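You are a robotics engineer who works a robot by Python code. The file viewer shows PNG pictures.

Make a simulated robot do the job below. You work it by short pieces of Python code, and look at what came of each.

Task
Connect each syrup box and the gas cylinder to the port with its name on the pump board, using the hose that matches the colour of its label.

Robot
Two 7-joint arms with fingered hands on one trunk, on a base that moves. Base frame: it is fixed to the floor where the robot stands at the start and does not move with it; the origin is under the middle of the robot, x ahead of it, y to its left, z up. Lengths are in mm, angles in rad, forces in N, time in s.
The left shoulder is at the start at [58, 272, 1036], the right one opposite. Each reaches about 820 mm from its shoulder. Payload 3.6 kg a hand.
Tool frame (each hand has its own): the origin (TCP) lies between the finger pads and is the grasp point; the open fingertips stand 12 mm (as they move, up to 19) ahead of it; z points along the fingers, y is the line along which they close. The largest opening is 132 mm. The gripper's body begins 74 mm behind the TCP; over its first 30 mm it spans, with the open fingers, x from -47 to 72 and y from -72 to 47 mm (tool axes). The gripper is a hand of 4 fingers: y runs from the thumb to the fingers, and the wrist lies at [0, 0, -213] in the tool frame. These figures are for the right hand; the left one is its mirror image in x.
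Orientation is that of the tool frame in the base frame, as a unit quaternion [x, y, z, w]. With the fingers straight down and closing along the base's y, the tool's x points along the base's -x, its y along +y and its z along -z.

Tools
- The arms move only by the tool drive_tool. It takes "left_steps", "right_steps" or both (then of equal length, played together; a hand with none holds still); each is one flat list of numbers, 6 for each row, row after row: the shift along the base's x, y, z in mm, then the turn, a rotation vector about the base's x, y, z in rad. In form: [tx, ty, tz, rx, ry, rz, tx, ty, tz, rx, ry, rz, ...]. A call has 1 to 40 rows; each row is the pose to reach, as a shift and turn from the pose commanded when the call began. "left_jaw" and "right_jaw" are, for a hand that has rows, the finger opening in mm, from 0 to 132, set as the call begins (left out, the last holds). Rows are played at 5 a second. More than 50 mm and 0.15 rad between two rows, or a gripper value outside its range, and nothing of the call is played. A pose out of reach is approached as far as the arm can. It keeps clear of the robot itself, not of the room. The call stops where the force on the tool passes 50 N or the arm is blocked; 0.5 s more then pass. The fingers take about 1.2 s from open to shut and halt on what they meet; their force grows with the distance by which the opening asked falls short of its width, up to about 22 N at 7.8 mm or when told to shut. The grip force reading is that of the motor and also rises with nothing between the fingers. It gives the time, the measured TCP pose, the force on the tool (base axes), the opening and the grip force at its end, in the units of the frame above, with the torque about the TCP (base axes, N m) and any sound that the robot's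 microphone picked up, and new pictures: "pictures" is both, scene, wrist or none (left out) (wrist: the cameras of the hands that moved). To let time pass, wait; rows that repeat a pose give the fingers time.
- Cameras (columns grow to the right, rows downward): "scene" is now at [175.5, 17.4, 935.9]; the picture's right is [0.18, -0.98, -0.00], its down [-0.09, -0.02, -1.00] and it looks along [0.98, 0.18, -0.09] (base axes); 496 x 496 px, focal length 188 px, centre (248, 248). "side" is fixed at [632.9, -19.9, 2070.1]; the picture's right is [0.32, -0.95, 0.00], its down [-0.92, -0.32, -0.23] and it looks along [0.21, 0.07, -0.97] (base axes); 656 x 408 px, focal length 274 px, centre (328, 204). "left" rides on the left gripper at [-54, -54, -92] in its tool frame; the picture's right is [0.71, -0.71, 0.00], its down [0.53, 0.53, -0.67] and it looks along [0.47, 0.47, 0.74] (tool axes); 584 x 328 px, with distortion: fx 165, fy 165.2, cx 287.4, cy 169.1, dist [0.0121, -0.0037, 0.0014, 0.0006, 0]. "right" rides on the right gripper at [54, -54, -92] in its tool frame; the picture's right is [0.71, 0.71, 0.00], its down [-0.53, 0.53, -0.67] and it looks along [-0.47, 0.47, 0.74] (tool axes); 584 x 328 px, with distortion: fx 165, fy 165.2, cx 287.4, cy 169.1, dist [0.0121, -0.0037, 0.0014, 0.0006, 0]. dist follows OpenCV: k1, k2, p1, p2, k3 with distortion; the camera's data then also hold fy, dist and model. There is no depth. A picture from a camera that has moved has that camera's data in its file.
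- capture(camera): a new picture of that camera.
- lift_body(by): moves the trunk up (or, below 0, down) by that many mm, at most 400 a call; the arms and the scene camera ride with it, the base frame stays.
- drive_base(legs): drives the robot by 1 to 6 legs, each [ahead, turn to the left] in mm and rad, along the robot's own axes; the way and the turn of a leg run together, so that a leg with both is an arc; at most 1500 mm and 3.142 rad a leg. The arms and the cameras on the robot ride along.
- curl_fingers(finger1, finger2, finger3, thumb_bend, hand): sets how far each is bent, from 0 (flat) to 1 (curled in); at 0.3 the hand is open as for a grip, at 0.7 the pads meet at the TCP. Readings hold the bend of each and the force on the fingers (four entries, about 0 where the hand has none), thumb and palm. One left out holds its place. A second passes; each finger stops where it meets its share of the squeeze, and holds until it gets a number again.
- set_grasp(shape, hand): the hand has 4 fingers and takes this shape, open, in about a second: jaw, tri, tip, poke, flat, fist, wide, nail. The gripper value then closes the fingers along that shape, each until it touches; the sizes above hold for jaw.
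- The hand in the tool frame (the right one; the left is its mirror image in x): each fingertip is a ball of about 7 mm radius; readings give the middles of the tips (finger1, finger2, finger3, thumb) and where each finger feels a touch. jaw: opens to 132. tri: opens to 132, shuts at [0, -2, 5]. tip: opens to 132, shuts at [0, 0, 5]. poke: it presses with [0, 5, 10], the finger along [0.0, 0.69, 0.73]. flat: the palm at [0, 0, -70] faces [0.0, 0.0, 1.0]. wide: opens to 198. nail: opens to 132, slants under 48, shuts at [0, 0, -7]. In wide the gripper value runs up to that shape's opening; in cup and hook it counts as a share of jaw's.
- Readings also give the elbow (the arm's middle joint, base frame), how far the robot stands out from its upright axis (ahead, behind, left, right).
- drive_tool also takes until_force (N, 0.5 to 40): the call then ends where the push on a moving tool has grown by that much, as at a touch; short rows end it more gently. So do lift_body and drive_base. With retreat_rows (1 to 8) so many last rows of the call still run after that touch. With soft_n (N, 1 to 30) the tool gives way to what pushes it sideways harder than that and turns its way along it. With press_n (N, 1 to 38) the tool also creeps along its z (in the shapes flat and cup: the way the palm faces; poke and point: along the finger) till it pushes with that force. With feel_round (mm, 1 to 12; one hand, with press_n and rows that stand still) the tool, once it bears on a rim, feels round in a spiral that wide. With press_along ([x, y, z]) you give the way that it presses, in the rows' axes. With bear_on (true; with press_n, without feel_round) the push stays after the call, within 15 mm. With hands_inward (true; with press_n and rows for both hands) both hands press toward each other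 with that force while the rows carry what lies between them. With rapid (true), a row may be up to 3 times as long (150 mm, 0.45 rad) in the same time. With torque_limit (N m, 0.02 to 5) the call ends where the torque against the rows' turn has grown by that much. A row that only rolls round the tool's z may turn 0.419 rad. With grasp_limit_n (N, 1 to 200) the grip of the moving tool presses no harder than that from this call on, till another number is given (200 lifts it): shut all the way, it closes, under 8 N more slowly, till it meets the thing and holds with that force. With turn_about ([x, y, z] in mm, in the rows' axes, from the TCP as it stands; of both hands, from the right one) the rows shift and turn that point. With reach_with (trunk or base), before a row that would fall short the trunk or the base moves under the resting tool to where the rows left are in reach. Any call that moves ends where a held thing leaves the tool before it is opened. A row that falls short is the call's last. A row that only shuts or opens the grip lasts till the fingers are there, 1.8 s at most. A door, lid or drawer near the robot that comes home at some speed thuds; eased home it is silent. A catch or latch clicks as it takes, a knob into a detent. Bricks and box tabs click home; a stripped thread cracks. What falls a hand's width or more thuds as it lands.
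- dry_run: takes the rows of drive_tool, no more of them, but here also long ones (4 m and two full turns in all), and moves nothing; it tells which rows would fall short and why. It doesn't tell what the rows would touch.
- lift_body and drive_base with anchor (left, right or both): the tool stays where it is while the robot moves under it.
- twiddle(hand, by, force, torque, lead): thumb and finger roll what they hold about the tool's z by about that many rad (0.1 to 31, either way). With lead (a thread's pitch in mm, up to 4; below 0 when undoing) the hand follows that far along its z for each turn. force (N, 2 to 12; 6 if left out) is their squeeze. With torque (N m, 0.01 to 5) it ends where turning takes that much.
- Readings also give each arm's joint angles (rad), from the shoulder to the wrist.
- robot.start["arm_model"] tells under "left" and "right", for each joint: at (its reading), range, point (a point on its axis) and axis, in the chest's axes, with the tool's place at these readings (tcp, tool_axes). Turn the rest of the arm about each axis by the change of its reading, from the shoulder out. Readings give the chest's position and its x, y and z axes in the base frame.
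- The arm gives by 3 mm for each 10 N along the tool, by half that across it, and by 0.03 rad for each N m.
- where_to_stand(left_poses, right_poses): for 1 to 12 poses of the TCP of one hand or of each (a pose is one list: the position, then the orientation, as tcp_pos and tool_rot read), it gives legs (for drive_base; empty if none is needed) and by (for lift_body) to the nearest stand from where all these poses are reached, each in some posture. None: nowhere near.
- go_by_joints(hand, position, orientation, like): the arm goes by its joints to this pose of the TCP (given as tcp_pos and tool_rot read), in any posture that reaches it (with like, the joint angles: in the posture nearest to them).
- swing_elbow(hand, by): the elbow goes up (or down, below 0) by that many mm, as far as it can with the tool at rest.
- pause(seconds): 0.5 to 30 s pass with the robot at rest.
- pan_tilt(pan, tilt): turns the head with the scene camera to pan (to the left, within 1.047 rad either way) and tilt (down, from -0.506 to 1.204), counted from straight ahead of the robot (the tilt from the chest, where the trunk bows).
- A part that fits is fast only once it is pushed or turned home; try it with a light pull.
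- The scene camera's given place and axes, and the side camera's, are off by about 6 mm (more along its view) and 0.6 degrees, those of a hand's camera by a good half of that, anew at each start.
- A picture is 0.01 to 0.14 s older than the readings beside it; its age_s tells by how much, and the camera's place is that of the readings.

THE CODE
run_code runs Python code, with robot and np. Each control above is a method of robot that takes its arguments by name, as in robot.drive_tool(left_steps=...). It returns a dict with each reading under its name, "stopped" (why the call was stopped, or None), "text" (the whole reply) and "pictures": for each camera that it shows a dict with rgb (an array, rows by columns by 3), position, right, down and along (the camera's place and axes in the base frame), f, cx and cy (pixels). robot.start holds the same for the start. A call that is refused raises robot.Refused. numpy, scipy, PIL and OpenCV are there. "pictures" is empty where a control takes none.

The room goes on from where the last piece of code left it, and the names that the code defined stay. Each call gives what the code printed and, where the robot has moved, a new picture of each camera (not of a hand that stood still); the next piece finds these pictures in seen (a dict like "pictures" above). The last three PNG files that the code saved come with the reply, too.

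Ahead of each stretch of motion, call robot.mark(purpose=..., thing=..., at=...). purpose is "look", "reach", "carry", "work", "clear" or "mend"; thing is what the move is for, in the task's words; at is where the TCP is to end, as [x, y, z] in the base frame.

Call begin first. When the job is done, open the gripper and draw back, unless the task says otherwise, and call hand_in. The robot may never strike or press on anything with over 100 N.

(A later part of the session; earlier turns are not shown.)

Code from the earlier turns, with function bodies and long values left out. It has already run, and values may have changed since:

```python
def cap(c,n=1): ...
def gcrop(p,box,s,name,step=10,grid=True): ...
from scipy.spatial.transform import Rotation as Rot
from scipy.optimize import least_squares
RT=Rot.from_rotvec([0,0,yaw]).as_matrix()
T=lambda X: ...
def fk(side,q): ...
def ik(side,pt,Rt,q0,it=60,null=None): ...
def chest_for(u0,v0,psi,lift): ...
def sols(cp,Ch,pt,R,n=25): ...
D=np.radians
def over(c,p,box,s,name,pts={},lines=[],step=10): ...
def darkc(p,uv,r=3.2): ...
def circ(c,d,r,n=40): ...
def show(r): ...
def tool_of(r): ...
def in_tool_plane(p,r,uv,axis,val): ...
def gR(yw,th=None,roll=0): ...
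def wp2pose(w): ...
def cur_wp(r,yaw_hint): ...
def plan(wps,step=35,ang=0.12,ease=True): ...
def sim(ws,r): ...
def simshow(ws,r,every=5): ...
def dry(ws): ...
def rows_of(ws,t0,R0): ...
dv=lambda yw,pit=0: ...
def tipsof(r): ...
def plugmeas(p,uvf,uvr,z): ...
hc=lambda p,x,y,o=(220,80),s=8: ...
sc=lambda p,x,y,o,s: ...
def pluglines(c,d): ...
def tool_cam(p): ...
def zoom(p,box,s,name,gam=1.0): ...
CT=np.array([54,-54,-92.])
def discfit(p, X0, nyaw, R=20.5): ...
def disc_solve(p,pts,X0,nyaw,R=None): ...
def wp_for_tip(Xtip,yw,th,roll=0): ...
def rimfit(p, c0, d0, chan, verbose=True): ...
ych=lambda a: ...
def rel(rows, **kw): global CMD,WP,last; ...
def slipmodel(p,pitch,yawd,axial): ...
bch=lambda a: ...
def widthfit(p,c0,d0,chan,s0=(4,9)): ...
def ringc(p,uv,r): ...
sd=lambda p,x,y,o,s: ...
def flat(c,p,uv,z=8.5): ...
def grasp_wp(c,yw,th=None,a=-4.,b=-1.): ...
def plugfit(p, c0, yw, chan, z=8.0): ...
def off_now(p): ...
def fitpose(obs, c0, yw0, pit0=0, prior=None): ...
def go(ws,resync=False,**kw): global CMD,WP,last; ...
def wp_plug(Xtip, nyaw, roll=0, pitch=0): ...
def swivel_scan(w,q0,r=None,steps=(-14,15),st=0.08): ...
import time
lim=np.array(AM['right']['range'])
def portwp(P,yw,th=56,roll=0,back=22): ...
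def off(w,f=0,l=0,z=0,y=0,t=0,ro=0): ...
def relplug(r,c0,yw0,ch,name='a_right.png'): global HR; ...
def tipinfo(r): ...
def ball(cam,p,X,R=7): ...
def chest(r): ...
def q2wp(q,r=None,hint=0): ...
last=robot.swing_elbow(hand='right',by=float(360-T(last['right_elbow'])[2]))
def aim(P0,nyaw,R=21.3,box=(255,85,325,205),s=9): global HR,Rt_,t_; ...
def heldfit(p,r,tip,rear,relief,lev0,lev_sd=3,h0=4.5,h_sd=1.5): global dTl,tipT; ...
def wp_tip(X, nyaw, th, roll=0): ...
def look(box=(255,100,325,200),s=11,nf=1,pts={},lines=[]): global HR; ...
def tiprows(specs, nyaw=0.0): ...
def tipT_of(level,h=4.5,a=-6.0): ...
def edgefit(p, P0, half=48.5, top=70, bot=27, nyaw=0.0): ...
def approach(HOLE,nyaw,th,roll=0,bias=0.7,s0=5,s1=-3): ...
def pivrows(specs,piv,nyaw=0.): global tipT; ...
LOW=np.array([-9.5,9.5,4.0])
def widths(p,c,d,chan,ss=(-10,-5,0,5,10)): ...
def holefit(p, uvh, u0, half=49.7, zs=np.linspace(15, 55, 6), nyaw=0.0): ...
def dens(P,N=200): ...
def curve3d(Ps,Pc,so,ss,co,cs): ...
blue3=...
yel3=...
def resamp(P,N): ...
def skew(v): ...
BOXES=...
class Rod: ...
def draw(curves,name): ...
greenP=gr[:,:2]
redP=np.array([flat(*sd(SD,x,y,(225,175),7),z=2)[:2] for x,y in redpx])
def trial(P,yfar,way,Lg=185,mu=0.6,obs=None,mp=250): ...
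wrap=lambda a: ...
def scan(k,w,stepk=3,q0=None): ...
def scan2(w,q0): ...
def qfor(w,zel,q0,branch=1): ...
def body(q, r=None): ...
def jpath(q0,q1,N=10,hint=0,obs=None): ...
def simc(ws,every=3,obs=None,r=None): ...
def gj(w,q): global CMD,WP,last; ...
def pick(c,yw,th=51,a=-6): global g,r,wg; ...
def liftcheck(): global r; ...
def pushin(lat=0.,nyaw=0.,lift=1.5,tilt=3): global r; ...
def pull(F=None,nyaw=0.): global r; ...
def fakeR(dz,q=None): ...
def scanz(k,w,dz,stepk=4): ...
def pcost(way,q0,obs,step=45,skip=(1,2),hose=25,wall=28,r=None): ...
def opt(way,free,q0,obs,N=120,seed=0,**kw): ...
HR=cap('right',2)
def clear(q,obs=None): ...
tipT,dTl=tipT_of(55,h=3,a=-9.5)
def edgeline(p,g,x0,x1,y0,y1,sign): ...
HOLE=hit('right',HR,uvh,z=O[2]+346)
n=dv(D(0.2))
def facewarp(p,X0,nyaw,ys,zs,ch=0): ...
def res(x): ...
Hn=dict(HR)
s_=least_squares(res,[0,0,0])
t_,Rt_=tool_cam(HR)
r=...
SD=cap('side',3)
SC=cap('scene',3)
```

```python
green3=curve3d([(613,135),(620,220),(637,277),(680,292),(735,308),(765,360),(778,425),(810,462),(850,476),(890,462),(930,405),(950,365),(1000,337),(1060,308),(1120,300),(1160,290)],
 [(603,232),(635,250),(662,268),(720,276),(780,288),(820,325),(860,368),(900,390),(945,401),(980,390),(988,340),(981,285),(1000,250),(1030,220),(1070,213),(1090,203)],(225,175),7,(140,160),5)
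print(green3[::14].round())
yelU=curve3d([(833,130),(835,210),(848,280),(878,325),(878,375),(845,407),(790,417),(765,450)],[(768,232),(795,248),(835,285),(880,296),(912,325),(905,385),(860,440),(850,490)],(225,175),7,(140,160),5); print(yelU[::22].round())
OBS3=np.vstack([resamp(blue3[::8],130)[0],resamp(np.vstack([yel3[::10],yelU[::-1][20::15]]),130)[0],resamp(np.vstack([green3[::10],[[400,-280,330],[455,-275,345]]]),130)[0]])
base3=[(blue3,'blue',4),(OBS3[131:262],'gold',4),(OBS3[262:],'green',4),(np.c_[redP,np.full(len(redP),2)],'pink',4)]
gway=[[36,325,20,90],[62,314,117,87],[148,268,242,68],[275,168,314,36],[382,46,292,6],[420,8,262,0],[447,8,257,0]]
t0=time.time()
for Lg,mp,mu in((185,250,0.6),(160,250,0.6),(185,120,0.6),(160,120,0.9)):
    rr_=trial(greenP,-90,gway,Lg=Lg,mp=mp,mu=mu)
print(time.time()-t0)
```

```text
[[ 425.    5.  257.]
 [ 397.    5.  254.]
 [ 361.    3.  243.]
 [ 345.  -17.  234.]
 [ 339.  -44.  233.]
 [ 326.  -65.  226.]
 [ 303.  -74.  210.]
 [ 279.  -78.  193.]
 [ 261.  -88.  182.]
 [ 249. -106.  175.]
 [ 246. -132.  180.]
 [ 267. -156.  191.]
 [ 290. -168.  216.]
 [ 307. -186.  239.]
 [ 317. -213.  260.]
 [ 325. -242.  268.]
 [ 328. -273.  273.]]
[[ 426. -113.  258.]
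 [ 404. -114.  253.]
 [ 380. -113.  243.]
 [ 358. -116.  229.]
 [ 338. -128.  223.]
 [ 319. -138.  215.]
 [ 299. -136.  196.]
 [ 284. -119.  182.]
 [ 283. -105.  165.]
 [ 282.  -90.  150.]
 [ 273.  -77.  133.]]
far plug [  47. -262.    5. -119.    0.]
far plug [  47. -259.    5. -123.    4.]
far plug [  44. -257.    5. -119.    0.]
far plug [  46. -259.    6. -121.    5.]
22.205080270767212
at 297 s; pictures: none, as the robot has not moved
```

```python
import inspect
S=cap('side'); Sn=cap('scene')
from PIL import Image
Image.fromarray(S['rgb'].astype(np.uint8)).resize((1312,816),Image.LANCZOS).save('side.png')
Image.fromarray(Sn['rgb'].astype(np.uint8)).resize((992,992),Image.LANCZOS).save('scene.png')
```

```text
at 297 s; pictures: side.png, scene.png
```

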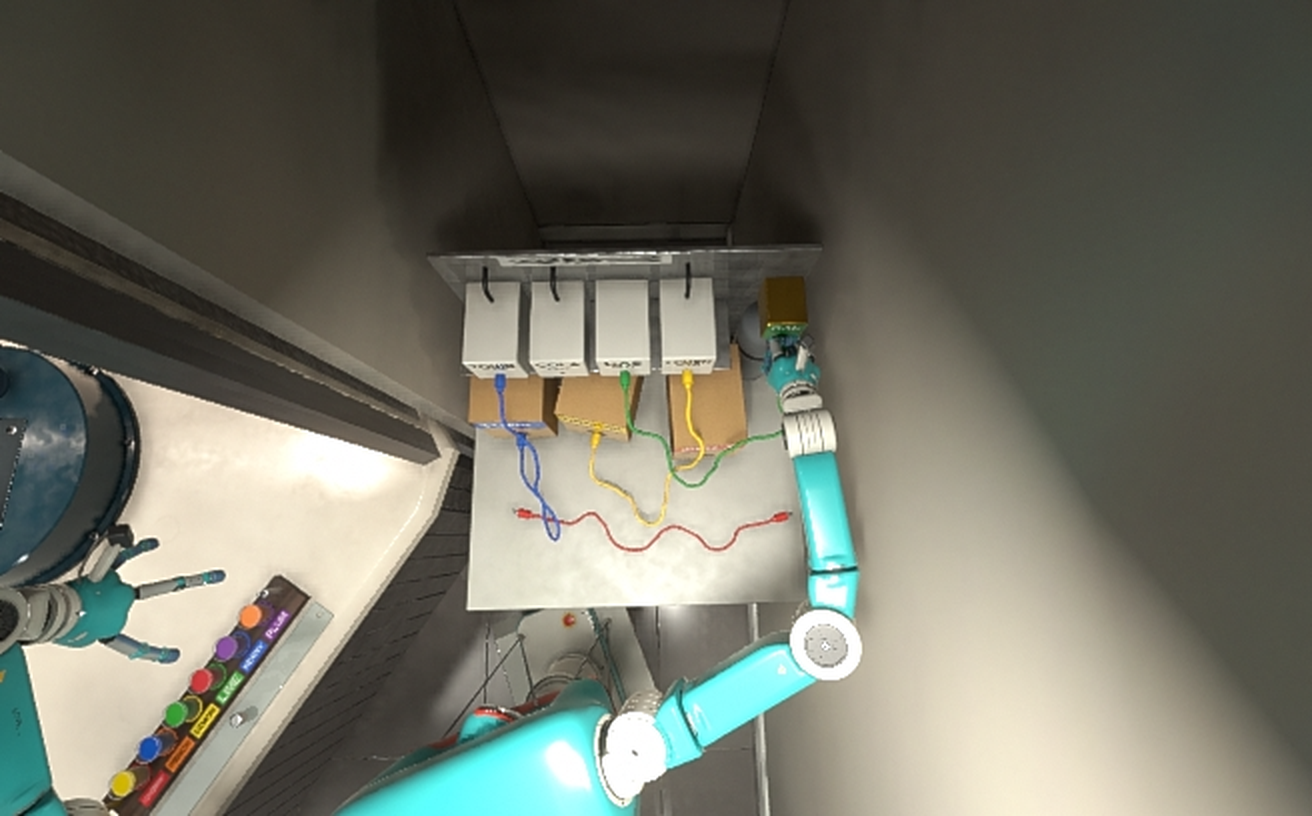

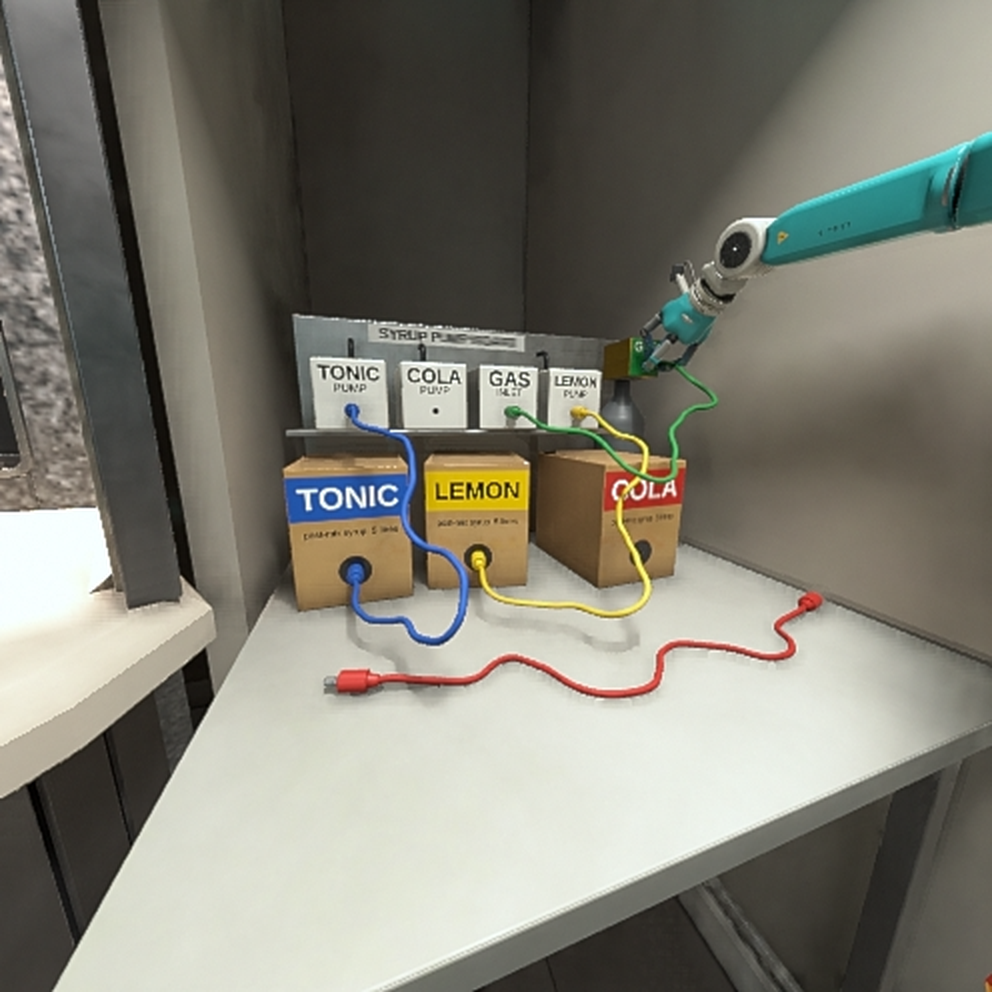

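```python
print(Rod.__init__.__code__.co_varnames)
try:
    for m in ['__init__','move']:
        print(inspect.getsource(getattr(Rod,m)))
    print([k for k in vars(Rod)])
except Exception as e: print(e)
print(len(base3),[ (np.array(b[0]).shape,b[1]) for b in base3])
for b in base3: print(b[1]); print(resamp(np.array(b[0]),21).round())
print(BOXES)
draw(base3+[(np.c_[redP,np.full(len(redP),4)],'red',3)],'m.png')
S=cap('side',3)
Image.fromarray(S['rgb'].astype(np.uint8)[170:310,225:425]).resize((1400,980),Image.LANCZOS).save('side.png')
```

```text
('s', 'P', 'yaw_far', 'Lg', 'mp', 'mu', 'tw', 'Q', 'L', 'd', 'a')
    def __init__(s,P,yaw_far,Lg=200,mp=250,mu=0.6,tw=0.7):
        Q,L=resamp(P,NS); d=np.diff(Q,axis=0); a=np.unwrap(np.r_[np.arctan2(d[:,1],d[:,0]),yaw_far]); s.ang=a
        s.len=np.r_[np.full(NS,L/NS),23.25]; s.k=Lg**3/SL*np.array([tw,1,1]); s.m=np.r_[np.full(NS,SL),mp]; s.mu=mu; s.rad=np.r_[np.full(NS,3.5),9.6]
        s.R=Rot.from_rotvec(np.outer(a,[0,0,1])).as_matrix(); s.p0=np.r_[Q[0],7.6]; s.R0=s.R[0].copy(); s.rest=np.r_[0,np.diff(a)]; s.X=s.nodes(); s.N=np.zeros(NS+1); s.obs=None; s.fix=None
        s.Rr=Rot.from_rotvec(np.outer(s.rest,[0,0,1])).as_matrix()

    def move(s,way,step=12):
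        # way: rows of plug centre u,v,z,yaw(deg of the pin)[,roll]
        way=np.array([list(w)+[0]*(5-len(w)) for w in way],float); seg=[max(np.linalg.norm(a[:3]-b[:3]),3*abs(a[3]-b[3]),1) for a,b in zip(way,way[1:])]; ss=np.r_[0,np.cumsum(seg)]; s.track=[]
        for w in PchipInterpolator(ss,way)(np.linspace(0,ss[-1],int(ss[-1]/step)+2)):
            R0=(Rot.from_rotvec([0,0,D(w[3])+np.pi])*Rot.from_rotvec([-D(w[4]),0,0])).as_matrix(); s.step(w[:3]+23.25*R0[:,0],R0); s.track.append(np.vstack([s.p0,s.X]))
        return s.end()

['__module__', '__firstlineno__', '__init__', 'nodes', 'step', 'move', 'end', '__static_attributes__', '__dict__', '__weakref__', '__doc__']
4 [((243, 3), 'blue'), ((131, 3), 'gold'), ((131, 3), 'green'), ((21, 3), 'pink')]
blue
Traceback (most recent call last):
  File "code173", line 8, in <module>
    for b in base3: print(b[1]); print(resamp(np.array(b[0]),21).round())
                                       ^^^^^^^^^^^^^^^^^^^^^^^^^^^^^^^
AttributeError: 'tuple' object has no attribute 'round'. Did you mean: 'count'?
at 297 s; pictures: none, as the robot has not moved
```

```python
for b in base3: print(b[1]); print(resamp(np.array(b[0]),20)[0].round().astype(int).tolist())
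print(BOXES)
draw(base3+[(np.c_[redP,np.full(len(redP),4)],'red',3)],'m.png')
S=cap('side',3)
Image.fromarray(S['rgb'].astype(np.uint8)[170:310,225:425]).resize((1400,980),Image.LANCZOS).save('side.png')
```

```text
blue
[[356, 255, 40], [325, 256, 37], [294, 251, 36], [265, 236, 35], [240, 213, 45], [217, 197, 40], [194, 176, 41], [172, 164, 64], [153, 161, 90], [147, 159, 122], [162, 172, 143], [195, 180, 137], [227, 189, 135], [244, 196, 158], [262, 189, 182], [290, 183, 203], [315, 187, 225], [338, 210, 234], [360, 235, 241], [390, 244, 251], [425, 247, 251]]
gold
[[348, 91, 44], [320, 98, 46], [290, 95, 36], [266, 75, 31], [255, 45, 30], [238, 18, 34], [209, 3, 38], [183, -14, 44], [175, -41, 58], [194, -63, 72], [220, -68, 91], [246, -67, 110], [268, -74, 131], [275, -80, 146], [283, -100, 160], [285, -122, 184], [305, -139, 202], [330, -133, 221], [356, -117, 228], [384, -113, 245], [414, -113, 256]]
green
[[425, 5, 257], [394, 4, 253], [363, 4, 244], [344, -18, 234], [338, -49, 232], [318, -69, 221], [293, -76, 201], [267, -84, 185], [248, -107, 175], [248, -137, 182], [269, -158, 194], [290, -168, 215], [307, -184, 236], [315, -207, 256], [325, -236, 267], [327, -267, 271], [346, -284, 289], [370, -285, 309], [396, -281, 328], [424, -276, 342], [455, -275, 345]]
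pink
[[177, -306, 2], [171, -275, 2], [166, -243, 2], [143, -222, 2], [120, -200, 2], [119, -169, 2], [140, -146, 2], [160, -121, 2], [169, -90, 2], [156, -62, 2], [134, -40, 2], [121, -11, 2], [121, 20, 2], [136, 48, 2], [163, 65, 2], [190, 81, 2], [202, 109, 2], [186, 136, 2], [184, 167, 2], [192, 198, 2], [200, 229, 2]]
[((381, 180, -5), (640, 330, 186)), ((385, 10, -5), (640, 160, 186)), ((325, -234, -5), (600, -85, 186)), ((460, -165, 230), (640, 300, 330)), ((497, -312, 330), (600, -245, 398))]
at 297 s; pictures: m.png, side.png
```

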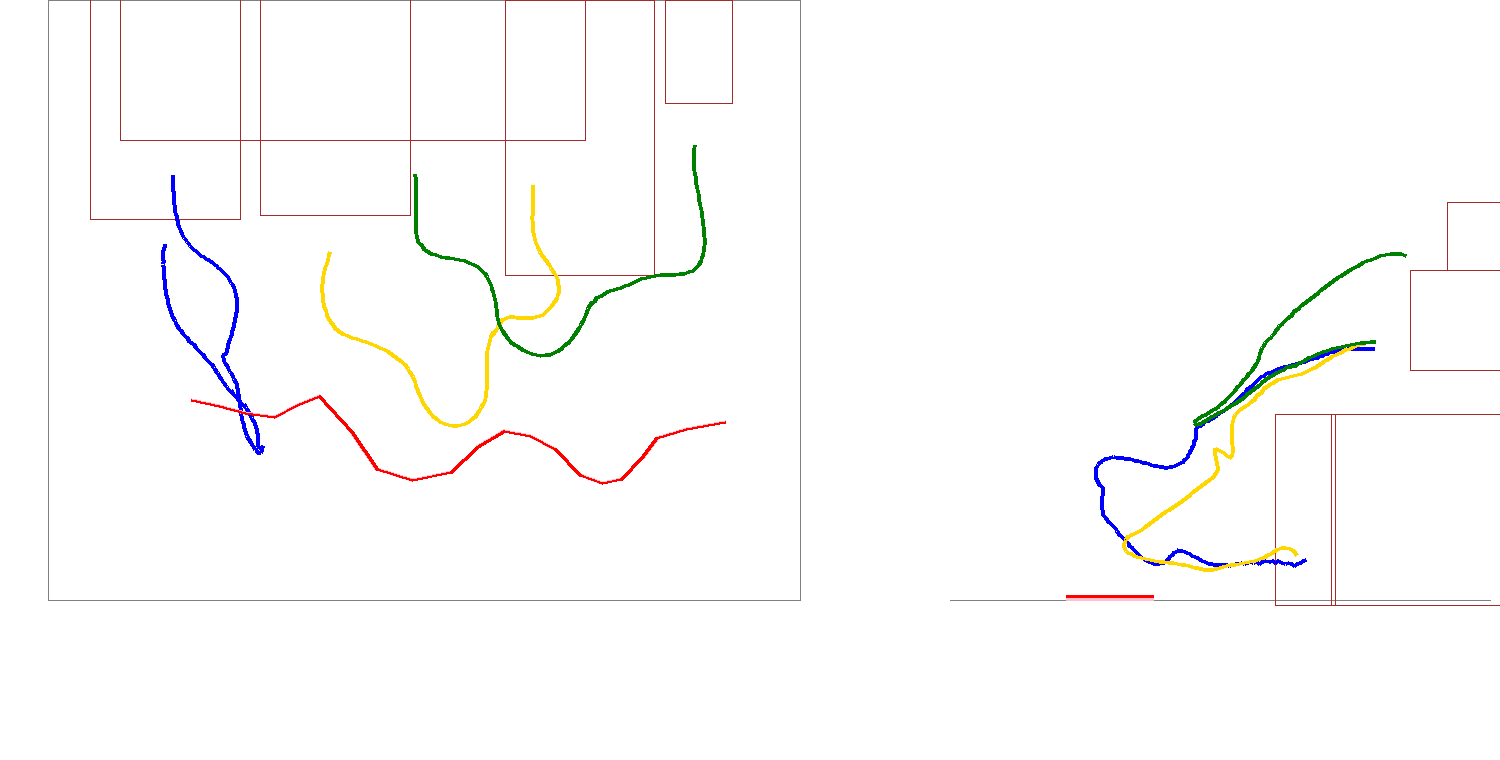

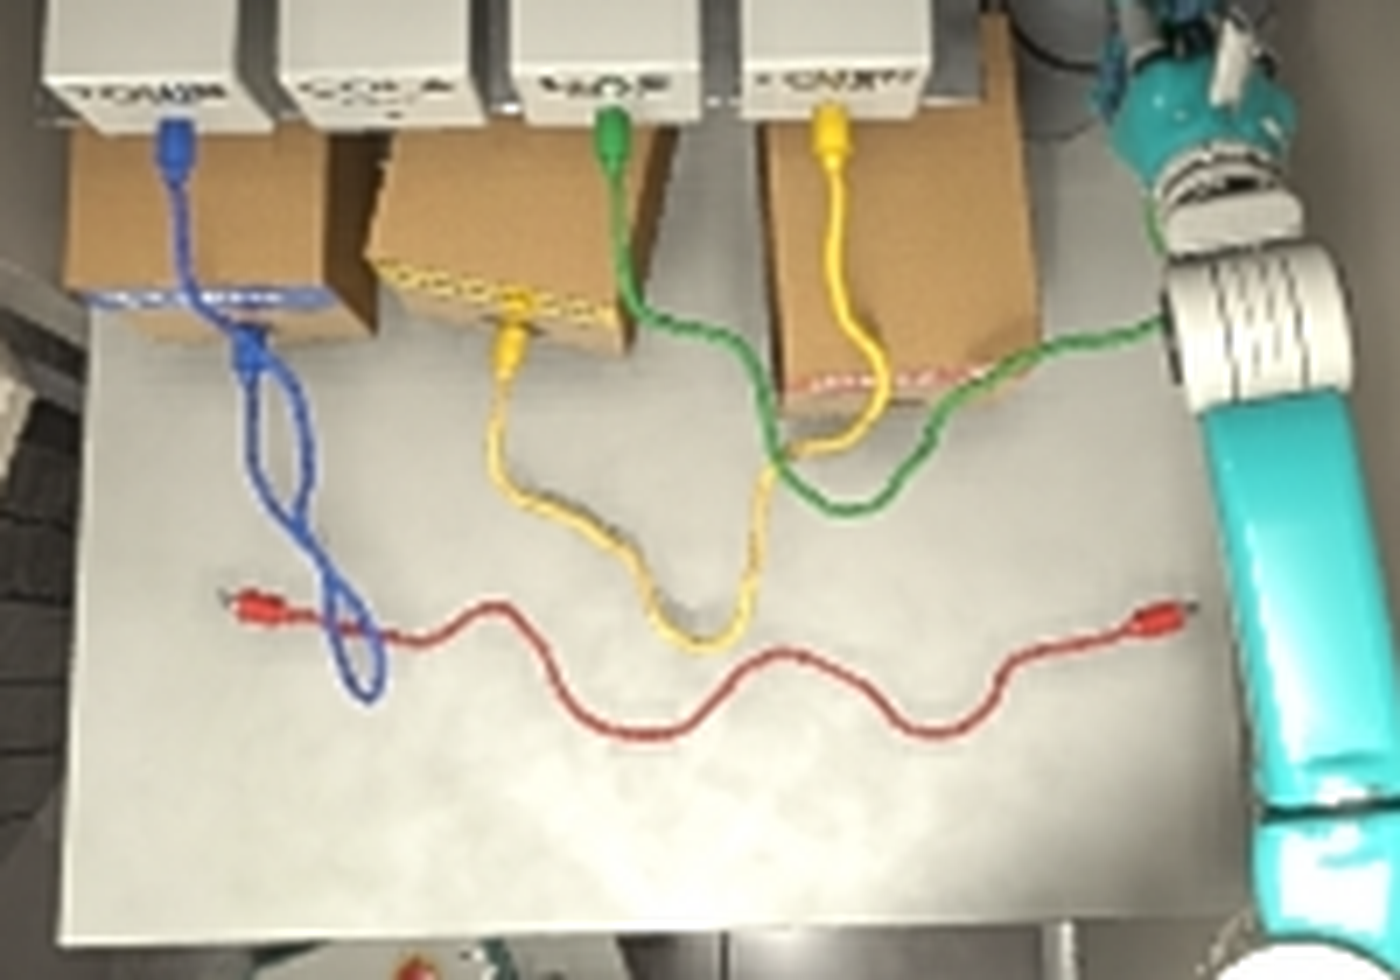

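```python
import time
END=[[270,-164,48,4],[311,-161,46,4]]
cands={
 'a':[[180,-328,40,-72],[150,-320,120,-20],[170,-300,120,15],[215,-200,60,8]],
 'b':[[178,-328,40,-72],[110,-320,100,-40],[120,-300,120,0],[200,-200,60,8]],
 'c':[[178,-328,50,-72],[150,-315,220,-40],[175,-280,200,0],[220,-190,70,6]],
 'd':[[178,-328,50,-72],[100,-320,200,-50],[140,-290,200,-5],[215,-190,70,6]],
 'e':[[178,-328,50,-72],[190,-320,280,-45],[200,-290,250,0],[225,-190,70,6]],
 'f':[[170,-328,30,-74],[40,-325,80,-70],[100,-310,120,-10],[215,-190,70,6]],
}
RD={}
for k,wy in cands.items():
    t0=time.time(); print(k,end=' '); RD[k]=trial(redP,82,wy+END,Lg=185,mp=180,obs=OBS3); print('   ',round(time.time()-t0,1))
cols=dict(a='red',b='black',c='purple',d='orange',e='cyan',f='gray')
draw(base3+[(RD[k].track[-1],cols[k],2) for k in RD],'m.png')
```

```text
a far plug [148. 164.   6.  49.   3.]
    5.1
b far plug [161. 174.   6.  48.   3.]
    4.7
c far plug [157. 168.   6.  48.   3.]
    5.4
d far plug [144. 169.   6.  51.   3.]
    6.2
e far plug [130. 157.   6.  52.   3.]
    5.8
f far plug [160. 174.   6.  48.   3.]
    5.1
at 297 s; pictures: m.png
```

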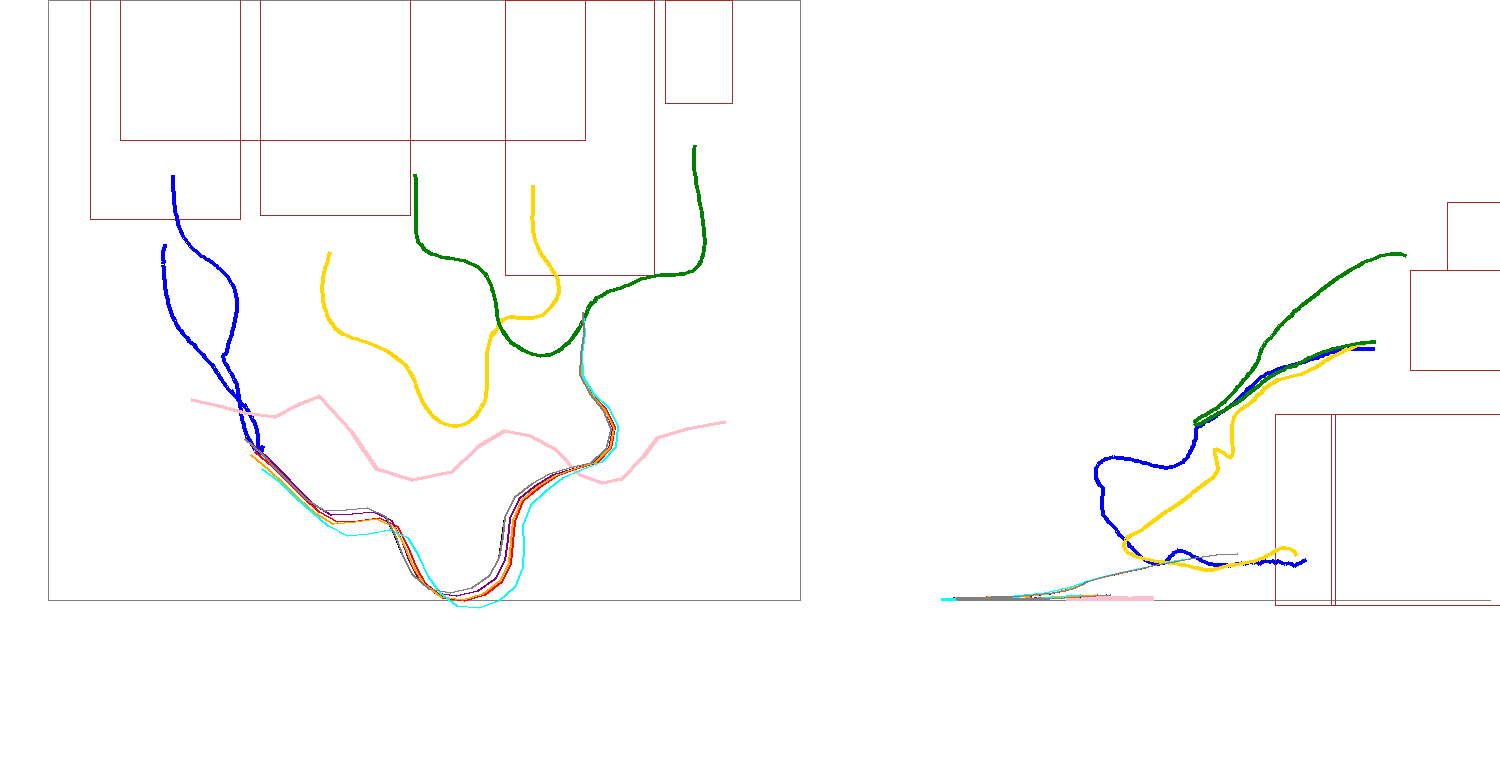

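```python
def lclear(e,r=None):
    # clearance of the open hand at the far plug from the other hoses
    out=[]
    for w in (grasp_wp(e[:2],D(e[3]),D(51),a=-6,b=-3.5),off(grasp_wp(e[:2],D(e[3]),D(51),a=-7,b=-3.5),-9,0,30)):
        p,R=wp2pose(w); tc=T(p); z=R.apply([0,0,1])@RT
        S=[(tc-z*d,rr) for d,rr in((213,48),(170,35),(130,42),(90,55),(55,50),(25,45),(0,30))]+[(T(p+R.apply(CT)),22)]
        out.append(round(min(np.linalg.norm(OBS3-c,axis=1).min()-rr-3.5 for c,rr in S)))
    return out
cands={
 'a':[[180,-328,40,-72],[160,-315,100,-15],[190,-270,100,30],[235,-195,55,20]],
 'b':[[180,-328,40,-72],[160,-315,100,-15],[200,-260,90,45],[240,-190,55,25]],
 'c':[[180,-328,40,-72],[170,-315,100,-15],[230,-290,90,25],[255,-210,55,25]],
 'd':[[180,-328,40,-72],[160,-310,90,-25],[180,-230,80,15],[240,-180,55,35]],
 'e':[[180,-328,40,-72],[160,-315,160,-25],[190,-280,200,20],[235,-195,70,20]],
 'f':[[180,-328,40,-72],[140,-300,80,-35],[130,-220,80,5],[180,-180,55,15]],
}
RD={}
for k,wy in cands.items():
    print(k,end=' '); RD[k]=trial(redP,82,wy+END,Lg=185,mp=180,obs=OBS3); print('   clear',lclear(RD[k].end()),'min u of plug',min(t[-1,0] for t in RD[k].track).round(),'min u hose',min(t[:,0].min() for t in RD[k].track).round())
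draw(base3+[(RD[k].track[-1],cols[k],2) for k in RD],'m.png')
```

```text
a far plug [158. 157.   6.  47.   3.]
   clear [-4, -11] min u of plug 158.0 min u hose -15.0
b far plug [133. 151.   6.  51.   3.]
   clear [15, 9] min u of plug 133.0 min u hose -25.0
c far plug [159. 155.   6.  47.   3.]
   clear [-3, -10] min u of plug 159.0 min u hose -13.0
d far plug [194. 207.   6.  52.   3.]
   clear [-45, -48] min u of plug 194.0 min u hose 25.0
e far plug [124. 145.   6.  52.   3.]
   clear [24, 19] min u of plug 124.0 min u hose -29.0
f far plug [199. 223.   6.  52.   3.]
   clear [-51, -54] min u of plug 199.0 min u hose -15.0
at 297 s; pictures: m.png
```

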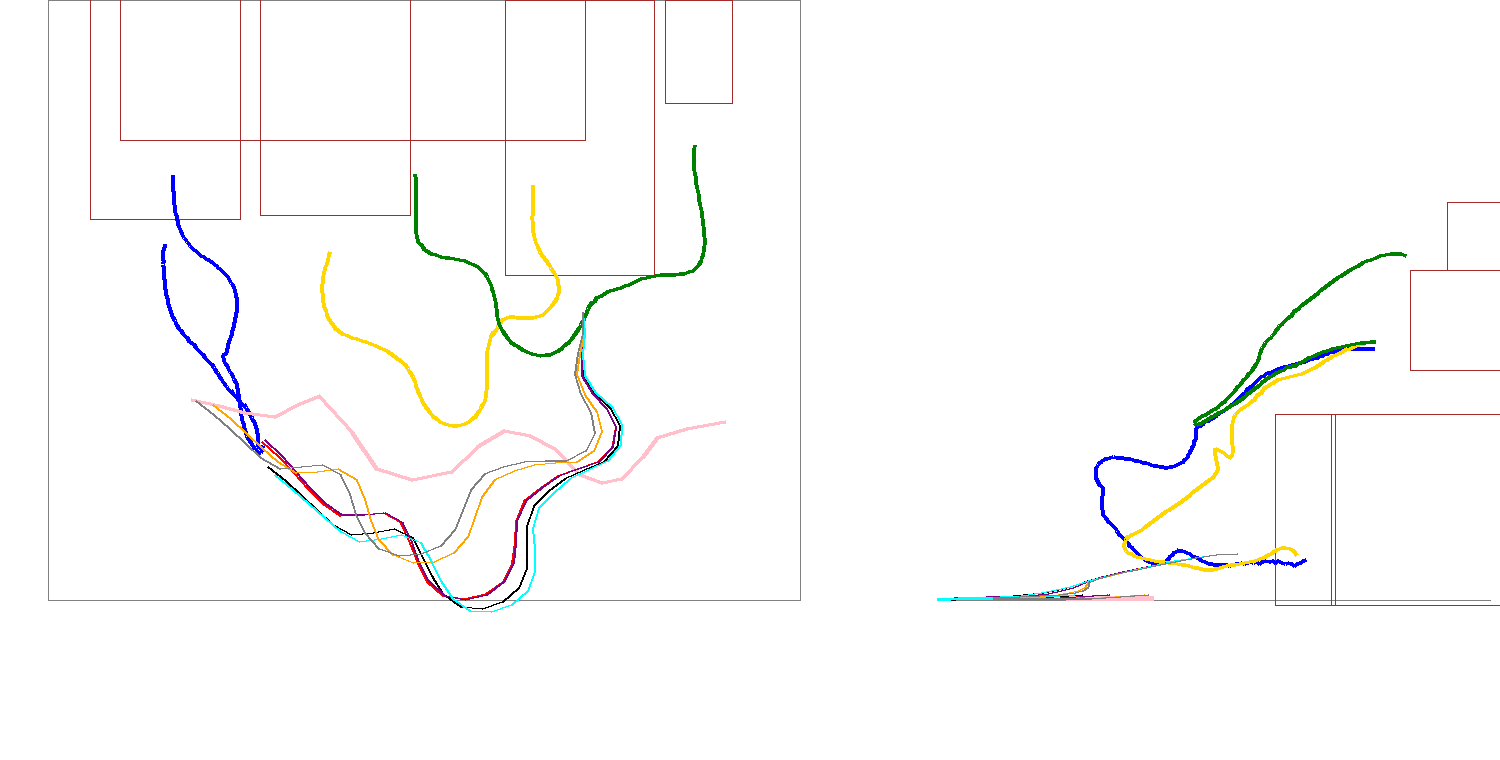

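```python
import contextlib,io
class at_dz:
    def __init__(s,dz): s.dz=dz
    def __enter__(s):
        global last; s.sv=last; last=fakeR(s.dz)
    def __exit__(s,*a):
        global last; last=s.sv
def W(u,v,z,y,t=53): return grasp_wp([u,v],D(y),D(t),a=-6,b=z-8)
def feas(w,dz,q0=np.array([1.5,1.6,-2.2,1.9,0.0,-0.9,-1.5]),k=2):
    with at_dz(dz):
        for i,q,el in swivel_scan(w,q0,steps=(-12,12),st=0.06)[::k]:
            m=min((q-lim[:,0]).min(),(lim[:,1]-q).min())
            if m>0 and -2.5<q[2]<-1.3: print('   ',q,'m%.2f'%m,el.round(),clear(q,OBS3))
for dz in (120,):
  for nm,w in [('rR',W(185,-329,8,-76,51)),('v1',W(160,-315,160,-25)),('v2',W(190,-280,200,20)),('v3',W(235,-195,70,20)),('bC',W(311,-161,46,4,56)),('rL',W(124,145,8,52,51)),('pC',W(446,129,256,0,56))]:
    print(dz,nm); feas(w,dz,k=3)
```

```text
120 rR
    [ 0.97  1.39 -2.08  1.71  0.67 -1.2  -1.05] m0.48 [  77. -245.  427.] {'hose': 59, 'box': 104, 'wall': 35, 'table': 24}
    [ 0.73  1.44 -1.74  1.71  0.61 -1.29 -1.16] m0.72 [  51. -267.  412.] {'hose': 59, 'box': 104, 'wall': 35, 'table': 24}
    [ 0.48  1.44 -1.4   1.71  0.55 -1.36 -1.28] m0.65 [  26. -283.  394.] {'hose': 59, 'box': 104, 'wall': 35, 'table': 24}
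120 v1
    [ 1.27  2.2  -2.38  2.27 -0.34 -0.84 -1.49] m0.19 [-115. -320.  555.] {'hose': 147, 'box': 153, 'wall': 8, 'table': 174}
    [ 0.94  2.14 -2.11  2.28 -0.37 -0.88 -1.37] m0.23 [ -90. -312.  567.] {'hose': 147, 'box': 153, 'wall': 12, 'table': 174}
    [ 0.61  2.11 -1.81  2.29 -0.38 -0.91 -1.28] m0.22 [ -73. -306.  574.] {'hose': 147, 'box': 153, 'wall': 16, 'table': 174}
    [ 0.29  2.11 -1.51  2.29 -0.37 -0.93 -1.2 ] m0.22 [ -59. -299.  580.] {'hose': 147, 'box': 153, 'wall': 21, 'table': 174}
120 v2
    [ 1.59  2.47 -2.38  1.97  0.15  0.23 -2.67] m0.10 [-193. -323.  528.] {'hose': 114, 'box': 117, 'wall': 6, 'table': 214}
    [ 1.67  2.51 -2.4   1.96 -0.18  0.23 -2.38] m0.06 [-204. -324.  514.] {'hose': 114, 'box': 117, 'wall': 6, 'table': 214}
    [ 1.75  2.56 -2.42  1.96 -0.51  0.26 -2.09] m0.00 [-215. -323.  497.] {'hose': 114, 'box': 117, 'wall': 6, 'table': 214}
120 v3
    [ 0.97  1.73 -2.2   1.9  -1.18 -0.7  -1.03] m0.37 [  10. -295.  492.] {'hose': 51, 'box': 61, 'wall': 23, 'table': 84}
    [ 0.68  1.75 -1.86  1.9  -1.17 -0.64 -1.07] m0.61 [  -5. -304.  487.] {'hose': 51, 'box': 61, 'wall': 15, 'table': 84}
    [ 0.39  1.76 -1.52  1.91 -1.16 -0.59 -1.11] m0.61 [ -17. -311.  482.] {'hose': 51, 'box': 61, 'wall': 9, 'table': 84}
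120 bC
    [ 1.04  1.47 -2.15  1.81 -0.58 -0.85 -1.26] m0.42 [  68. -255.  450.] {'hose': -5, 'box': -14, 'wall': 60, 'table': 56}
    [ 0.79  1.52 -1.81  1.81 -0.55 -0.78 -1.4 ] m0.70 [  45. -274.  437.] {'hose': -5, 'box': -14, 'wall': 43, 'table': 56}
    [ 0.54  1.52 -1.48  1.81 -0.52 -0.72 -1.54] m0.70 [  23. -289.  422.] {'hose': -5, 'box': -14, 'wall': 31, 'table': 56}
120 rL
    [ 1.1   0.97 -2.22  2.12 -0.63 -1.   -1.79] m0.35 [ 136. -140.  374.] {'hose': 22, 'box': 207, 'wall': 174, 'table': 24}
    [ 0.88  1.07 -1.94  2.13 -0.59 -0.87 -2.01] m0.38 [ 104. -184.  350.] {'hose': 22, 'box': 217, 'wall': 130, 'table': 24}
    [ 0.65  1.11 -1.65  2.13 -0.52 -0.77 -2.24] m0.38 [  70. -216.  326.] {'hose': 22, 'box': 228, 'wall': 102, 'table': 24}
    [ 0.43  1.1  -1.38  2.13 -0.41 -0.69 -2.48] m0.38 [  33. -236.  301.] {'hose': 22, 'box': 228, 'wall': 87, 'table': 24}
120 pC
    [ 1.96  0.89 -2.37  1.68  0.69 -0.83 -1.75] m0.20 [146. -43. 588.] {'hose': 61, 'box': -14, 'wall': 271, 'table': 266}
    [ 1.71  1.04 -1.96  1.69  0.64 -1.   -2.03] m0.61 [154. -93. 537.] {'hose': 61, 'box': -14, 'wall': 223, 'table': 266}
    [ 1.49  1.08 -1.63  1.69  0.59 -1.11 -2.2 ] m0.80 [ 155. -117.  492.] {'hose': 61, 'box': -14, 'wall': 205, 'table': 266}
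    [ 1.26  1.06 -1.31  1.69  0.52 -1.21 -2.38] m0.62 [ 151. -130.  444.] {'hose': 61, 'box': -14, 'wall': 201, 'table': 266}
at 297 s; pictures: none, as the robot has not moved
```

```python
def ikq3(w,q3,q0):
    Ch,cp=chest(last); p,R=wp2pose(w); pt=Ch.T@(p-cp); Rt=Ch.T@R.as_matrix(); q=np.array(q0,float); q[2]=q3; idx=[0,1,3,4,5,6]
    for _ in range(80):
        pp,Rm,pts,axs=fk('right',q); e=np.r_[(pt-pp)/300,Rot.from_matrix(Rt@Rm.T).as_rotvec()]
        if np.linalg.norm(e)<3e-4: break
        J=np.vstack([np.cross(axs,pp-pts).T/300,axs.T])[:,idx]; dq=J.T@np.linalg.solve(J@J.T+1e-3*np.eye(6),e); dq*=min(1,0.3/np.abs(dq).max()); q[idx]+=dq
    return q,np.linalg.norm(e),T(Ch@fk('right',q)[2][3]+cp)
qB=np.array([0.8,1.6,-1.8,1.9,-0.4,-0.8,-1.4])
for dz in (120,200,270):
  print('dz',dz)
  with at_dz(dz):
    for nm,w in [('rR',W(185,-329,8,-76,51)),('v1',W(160,-315,160,-25)),('v2',W(190,-280,200,20)),('t1',W(240,-320,160,-10)),('t2',W(260,-310,200,0)),('t3',W(240,-300,140,15)),('t4',W(280,-320,100,10)),('bC',W(311,-161,46,4,56)),('rL',W(124,145,8,52,51)),('pC',W(446,129,256,0,56))]:
        s=''
        for q3 in(-1.6,-2.05):
            q,e,el=ikq3(w,q3,qB); c=clear(q,OBS3); s+=' | %s e%.2f el%s w%d h%d'%(q.round(1),e,el.round().astype(int),c['wall'],c['hose'])
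        print(nm,s)
```

```text
dz 120
rR  | [ 0.6  1.4 -1.6  1.7  0.6 -1.3 -1.2] e0.00 el[  41 -274  405] w35 h59 | [ 0.9  1.4 -2.   1.7  0.7 -1.2 -1.1] e0.00 el[  74 -248  426] w35 h59
v1  | [ 0.4  2.1 -1.6  2.3 -0.4 -0.9 -1.2] e0.00 el[ -63 -301  578] w20 h147 | [ 0.9  2.1 -2.   2.3 -0.4 -0.9 -1.3] e0.00 el[ -87 -311  569] w13 h147
v2  | [ 0.3  2.2 -1.6  2.  -1.7 -0.7 -0.5] e0.00 el[ -78 -289  607] w6 h114 | [ 1.   2.3 -2.   2.  -2.  -0.5 -0.4] e0.00 el[-124 -308  587] w6 h114
t1  | [ 0.5  2.  -1.6  2.  -0.6 -0.6 -1.2] e0.00 el[ -55 -305  563] w15 h96 | [ 1.   2.1 -2.   2.  -0.6 -0.5 -1.3] e0.00 el[ -70 -312  555] w10 h96
t2  | [ 0.6  2.1 -1.6  2.  -1.  -0.4 -0.9] e0.00 el[ -73 -301  583] w18 h58 | [ 1.1  2.2 -2.   1.9 -0.8 -0.3 -1.2] e0.00 el[ -98 -315  564] w9 h58
t3  | [ 0.4  2.  -1.6  1.8 -1.6 -0.6 -0.5] e0.00 el[ -45 -308  544] w1 h96 | [ 0.9  2.  -2.   1.8 -1.6 -0.5 -0.5] e0.00 el[ -51 -311  542] w1 h96
t4  | [ 0.5  1.8 -1.6  1.6 -1.5 -0.5 -0.5] e0.00 el[ -21 -310  497] w-5 h77 | [ 0.8  1.8 -2.   1.6 -1.5 -0.6 -0.5] e0.00 el[  -9 -303  502] w-5 h77
bC  | [ 0.6  1.5 -1.6  1.8 -0.5 -0.7 -1.5] e0.00 el[  31 -284  427] w35 h-5 | [ 1.   1.5 -2.   1.8 -0.6 -0.8 -1.3] e0.00 el[  61 -261  446] w54 h-5
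rL  | [ 0.6  1.1 -1.6  2.1 -0.5 -0.8 -2.3] e0.00 el[  63 -220  321] w98 h22 | [ 1.   1.  -2.   2.1 -0.6 -0.9 -1.9] e0.00 el[ 117 -169  359] w145 h22
pC  | [ 1.5  1.1 -1.6  1.7  0.6 -1.1 -2.2] e0.00 el[ 154 -119  487] w204 h61 | [ 1.8  1.  -2.   1.7  0.7 -1.  -2. ] e0.00 el[153 -84 549] w231 h61
dz 200
rR  | [ 0.5  1.2 -1.6  1.4  0.5 -1.2 -1.2] e0.00 el[  46 -247  417] w35 h59 | [ 0.8  1.2 -2.   1.4  0.7 -1.1 -1. ] e0.00 el[  84 -215  436] w35 h59
v1  | [ 0.3  1.8 -1.6  2.1 -0.4 -1.  -1.2] e0.00 el[ -32 -314  581] w6 h147 | [ 0.7  1.8 -2.   2.1 -0.5 -1.1 -1.1] e0.00 el[ -20 -309  584] w11 h147
v2  | [ 0.3  2.  -1.6  1.9 -1.6 -0.7 -0.7] e0.00 el[ -46 -310  621] w6 h114 | [ 0.7  2.  -2.   1.9 -1.6 -0.7 -0.7] e0.00 el[ -51 -312  620] w6 h114
t1  | [ 0.4  1.8 -1.6  1.8 -0.7 -0.7 -1.1] e0.00 el[ -23 -312  576] w8 h95 | [ 0.8  1.8 -2.   1.8 -0.7 -0.7 -1.1] e0.00 el[ -10 -304  580] w15 h96
t2  | [ 0.5  1.9 -1.6  1.8 -1.  -0.5 -1. ] e0.00 el[ -34 -310  605] w10 h58 | [ 0.9  1.9 -2.   1.8 -1.  -0.5 -0.9] e0.00 el[ -31 -308  606] w12 h58
t3  | [ 0.3  1.7 -1.6  1.6 -1.5 -0.6 -0.6] e0.00 el[ -21 -313  554] w1 h96 | [ 0.7  1.7 -2.   1.6 -1.5 -0.7 -0.6] e0.00 el[  -2 -303  559] w1 h96
t4  | [ 0.4  1.6 -1.6  1.4 -1.5 -0.6 -0.6] e0.00 el[  -2 -305  505] w-5 h77 | [ 0.7  1.5 -2.   1.4 -1.4 -0.7 -0.5] e0.00 el[  25 -288  512] w-5 h77
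bC  | [ 0.5  1.3 -1.6  1.5 -0.7 -0.7 -1.4] e0.00 el[  40 -261  440] w58 h-5 | [ 0.8  1.3 -2.   1.5 -0.6 -0.9 -1.1] e0.00 el[  79 -231  458] w83 h-5
rL  | [ 0.5  1.  -1.6  1.8 -0.7 -0.7 -2.1] e0.00 el[  46 -198  352] w121 h22 | [ 0.8  0.9 -2.   1.8 -0.8 -0.9 -1.8] e0.00 el[ 104 -144  384] w169 h22
pC  | [ 1.3  1.  -1.6  1.6  0.4 -1.1 -2.1] e0.00 el[ 158 -107  516] w214 h61 | [ 1.6  0.9 -2.   1.6  0.5 -0.9 -1.8] e0.00 el[166 -68 576] w246 h61
dz 270
rR  | [ 0.5  1.  -1.6  1.   0.5 -1.1 -1.2] e0.00 el[  39 -207  423] w35 h59 | [ 0.7  0.9 -2.   1.   0.7 -1.  -1. ] e0.00 el[  73 -178  437] w35 h59
v1  | [ 0.3  1.6 -1.6  1.9 -0.5 -1.1 -1.2] e0.00 el[ -19 -313  583] w7 h147 | [ 0.6  1.6 -2.   1.9 -0.5 -1.1 -1. ] e0.00 el[  12 -297  587] w21 h147
v2  | [ 0.2  1.8 -1.6  1.7 -1.5 -0.8 -0.7] e0.00 el[ -30 -317  625] w3 h114 | [ 0.6  1.7 -2.   1.7 -1.5 -0.8 -0.7] e0.00 el[ -11 -308  628] w6 h114
t1  | [ 0.4  1.6 -1.6  1.6 -0.7 -0.7 -1.1] e0.00 el[  -7 -307  581] w12 h96 | [ 0.7  1.6 -2.   1.6 -0.7 -0.8 -0.9] e0.00 el[  22 -290  588] w27 h96
t2  | [ 0.4  1.7 -1.6  1.7 -1.  -0.6 -0.9] e0.00 el[ -12 -310  614] w10 h58 | [ 0.8  1.7 -2.   1.7 -1.  -0.7 -0.9] e0.00 el[  10 -298  621] w20 h58
t3  | [ 0.3  1.5 -1.6  1.4 -1.5 -0.7 -0.6] e0.00 el[ -10 -307  557] w1 h96 | [ 0.6  1.5 -2.   1.4 -1.4 -0.8 -0.6] e0.00 el[  21 -289  562] w1 h96
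t4  | [ 0.3  1.3 -1.6  1.1 -1.5 -0.6 -0.5] e0.00 el[   3 -285  504] w-5 h77 | [ 0.6  1.3 -2.   1.1 -1.3 -0.8 -0.4] e0.00 el[  35 -265  509] w-5 h77
bC  | [ 0.5  1.1 -1.6  1.2 -0.8 -0.7 -1.2] e0.00 el[  37 -229  447] w90 h-5 | [ 0.7  1.  -2.   1.2 -0.7 -0.9 -1. ] e0.00 el[  76 -198  463] w115 h-5
rL  | [ 0.4  0.8 -1.6  1.5 -1.  -0.6 -1.9] e0.00 el[  27 -169  381] w150 h22 | [ 0.7  0.7 -2.   1.5 -0.9 -0.8 -1.6] e0.00 el[  82 -118  407] w195 h22
pC  | [ 1.2  0.9 -1.6  1.4  0.3 -1.  -2.1] e0.00 el[155 -92 539] w228 h61 | [ 1.4  0.8 -2.   1.4  0.4 -0.9 -1.7] e0.00 el[169 -50 595] w263 h61
at 297 s; pictures: none, as the robot has not moved
```

```python
import os,multiprocessing as mpx
print(os.cpu_count(),len(os.sched_getaffinity(0)))
def rodrun(ws,Lg=185,mp=180,mu=0.6,every=1):
    rd=Rod(redP,D(82),Lg=Lg,mu=mu,mp=mp); rd.obs=OBS3[::2]; rd.track=[]
    for w in ws[::every]:
        pit=D(53)-w[4]; yw=w[3]
        c=w[:3]-(grasp_wp([0,0],yw,w[4],a=-6,b=-8)[:3])
        c[2]=max(c[2],7.6)
        R0=(Rot.from_rotvec([0,0,yw+np.pi])*Rot.from_rotvec([0,pit,0])).as_matrix(); rd.step(c+23.25*R0[:,0],R0,it=22); rd.track.append(np.vstack([rd.p0,rd.X]))
    return rd
def armrun(ws,dz,q3s=(-1.65,-2.0)):
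    res=[]
    with at_dz(dz):
        for q3 in q3s:
            q=np.array([0.6,1.2,q3,1.4,0.6,-1.2,-1.1])
            for w in ws:
                q,e,el=ikq3(w,q3,q); c=clear(q,OBS3[::2]); res.append([e,min((q-lim[:,0]).min(),(lim[:,1]-q).min()),c['wall'],c['hose'],c['box'],abs(q[5])])
    return np.array(res).reshape(len(q3s),len(ws),6)
def evalway(via,dz,verbose=False,**kw):
    way=[W(185,-329,8,-76,53),W(183,-328,24,-75,53)]+[W(*v) for v in via]+[W(283,-163,51,4,56)]
    ws=plan(way,step=24,ang=0.13,ease=False); a=armrun(ws[1::2],dz)
    pen=300*a[...,0].sum()+200*np.maximum(0,0.12-a[...,1]).sum()+1.5*np.maximum(0,26-a[...,2]).max()+0.3*np.maximum(0,26-a[...,2]).sum()+0.3*np.maximum(0,20-a[:,:-2,3]).sum()+0.3*np.maximum(0,25-a[:,:-2,4]).sum()+100*np.maximum(0,0.25-a[...,5]).sum()
    if pen>kw.pop('cut',1e9): return 1e3+pen,None
    rd=rodrun(list(ws)+[W(297,-162,46,4,56),W(311,-161,46,4,56)],**kw); e=rd.end(); lc=min(lclear(e)); umin=min(t[-1,0] for t in rd.track)
    c=pen+0.6*len(ws)+max(0,40-lc)+max(0,60-umin)
    if verbose: print('n',len(ws),'pen',round(pen),'wall',a[...,2].min(),'m',a[...,1].min().round(2),'hose',a[:,:-2,3].min(),'end',e,'lclear',lc,'umin',umin.round())
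    return c,rd
t0=time.time()
for via,dz in [([[190,-315,110,-20,68],[220,-280,130,25,72],[245,-195,70,15,60]],270),([[170,-300,90,-20,62],[150,-200,110,45,66],[235,-175,60,20,58]],270),([[190,-315,150,-20,72],[220,-280,200,25,76],[235,-195,100,15,62]],270)]:
    print(evalway(via,dz,True)[0],time.time()-t0)
```

```text
2 2
n 22 pen 104 wall -15.0 m 0.57 hose 71.0 end [153. 139.   6.  46.   3.] lclear 5 umin 153.0
151.81870938879626 2.5448946952819824
n 24 pen 62 wall 2.0 m 0.57 hose 72.0 end [171. 170.   6.  49.   3.] lclear -28 umin 171.0
144.4130161399559 5.938921213150024
n 25 pen 127 wall -20.0 m 0.54 hose 50.0 end [109. 115.   6.  53.   3.] lclear 49 umin 109.0
142.34088923062467 9.643982172012329
at 297 s; pictures: none, as the robot has not moved
```

```python
rng=np.random.default_rng(1)
def search(via,dz,T_=100,sc_=1.0):
    via=np.array(via,float); best=evalway(via,dz)[0]; t0=time.time(); n_=0
    while time.time()-t0<T_:
        v=via.copy()
        for i in rng.choice(len(v),rng.integers(1,3),replace=False): v[i]+=rng.normal(size=5)*[22,18,28,9,5]*sc_*(rng.random(5)<0.6)
        v[:,4]=np.clip(v[:,4],48,76); v[:,2]=np.maximum(v[:,2],45)
        c=evalway(v,dz,cut=best-10)[0]; n_+=1
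        if c<best: best=c; via=v
    print(n_,round(best,1),via.round().astype(int).tolist()); evalway(via,dz,True); return via
via1=search([[220,-305,150,-30,70],[240,-265,200,10,76],[245,-195,100,12,62]],270,110)
```

```text
40 74.7 [[220, -322, 150, -30, 75], [240, -259, 164, 18, 76], [252, -207, 125, 12, 68]]
n 22 pen 17 wall 19.0 m 0.51 hose 33.0 end [166. 144.   6.  45.   3.] lclear -4 umin 166.0
at 297 s; pictures: none, as the robot has not moved
```

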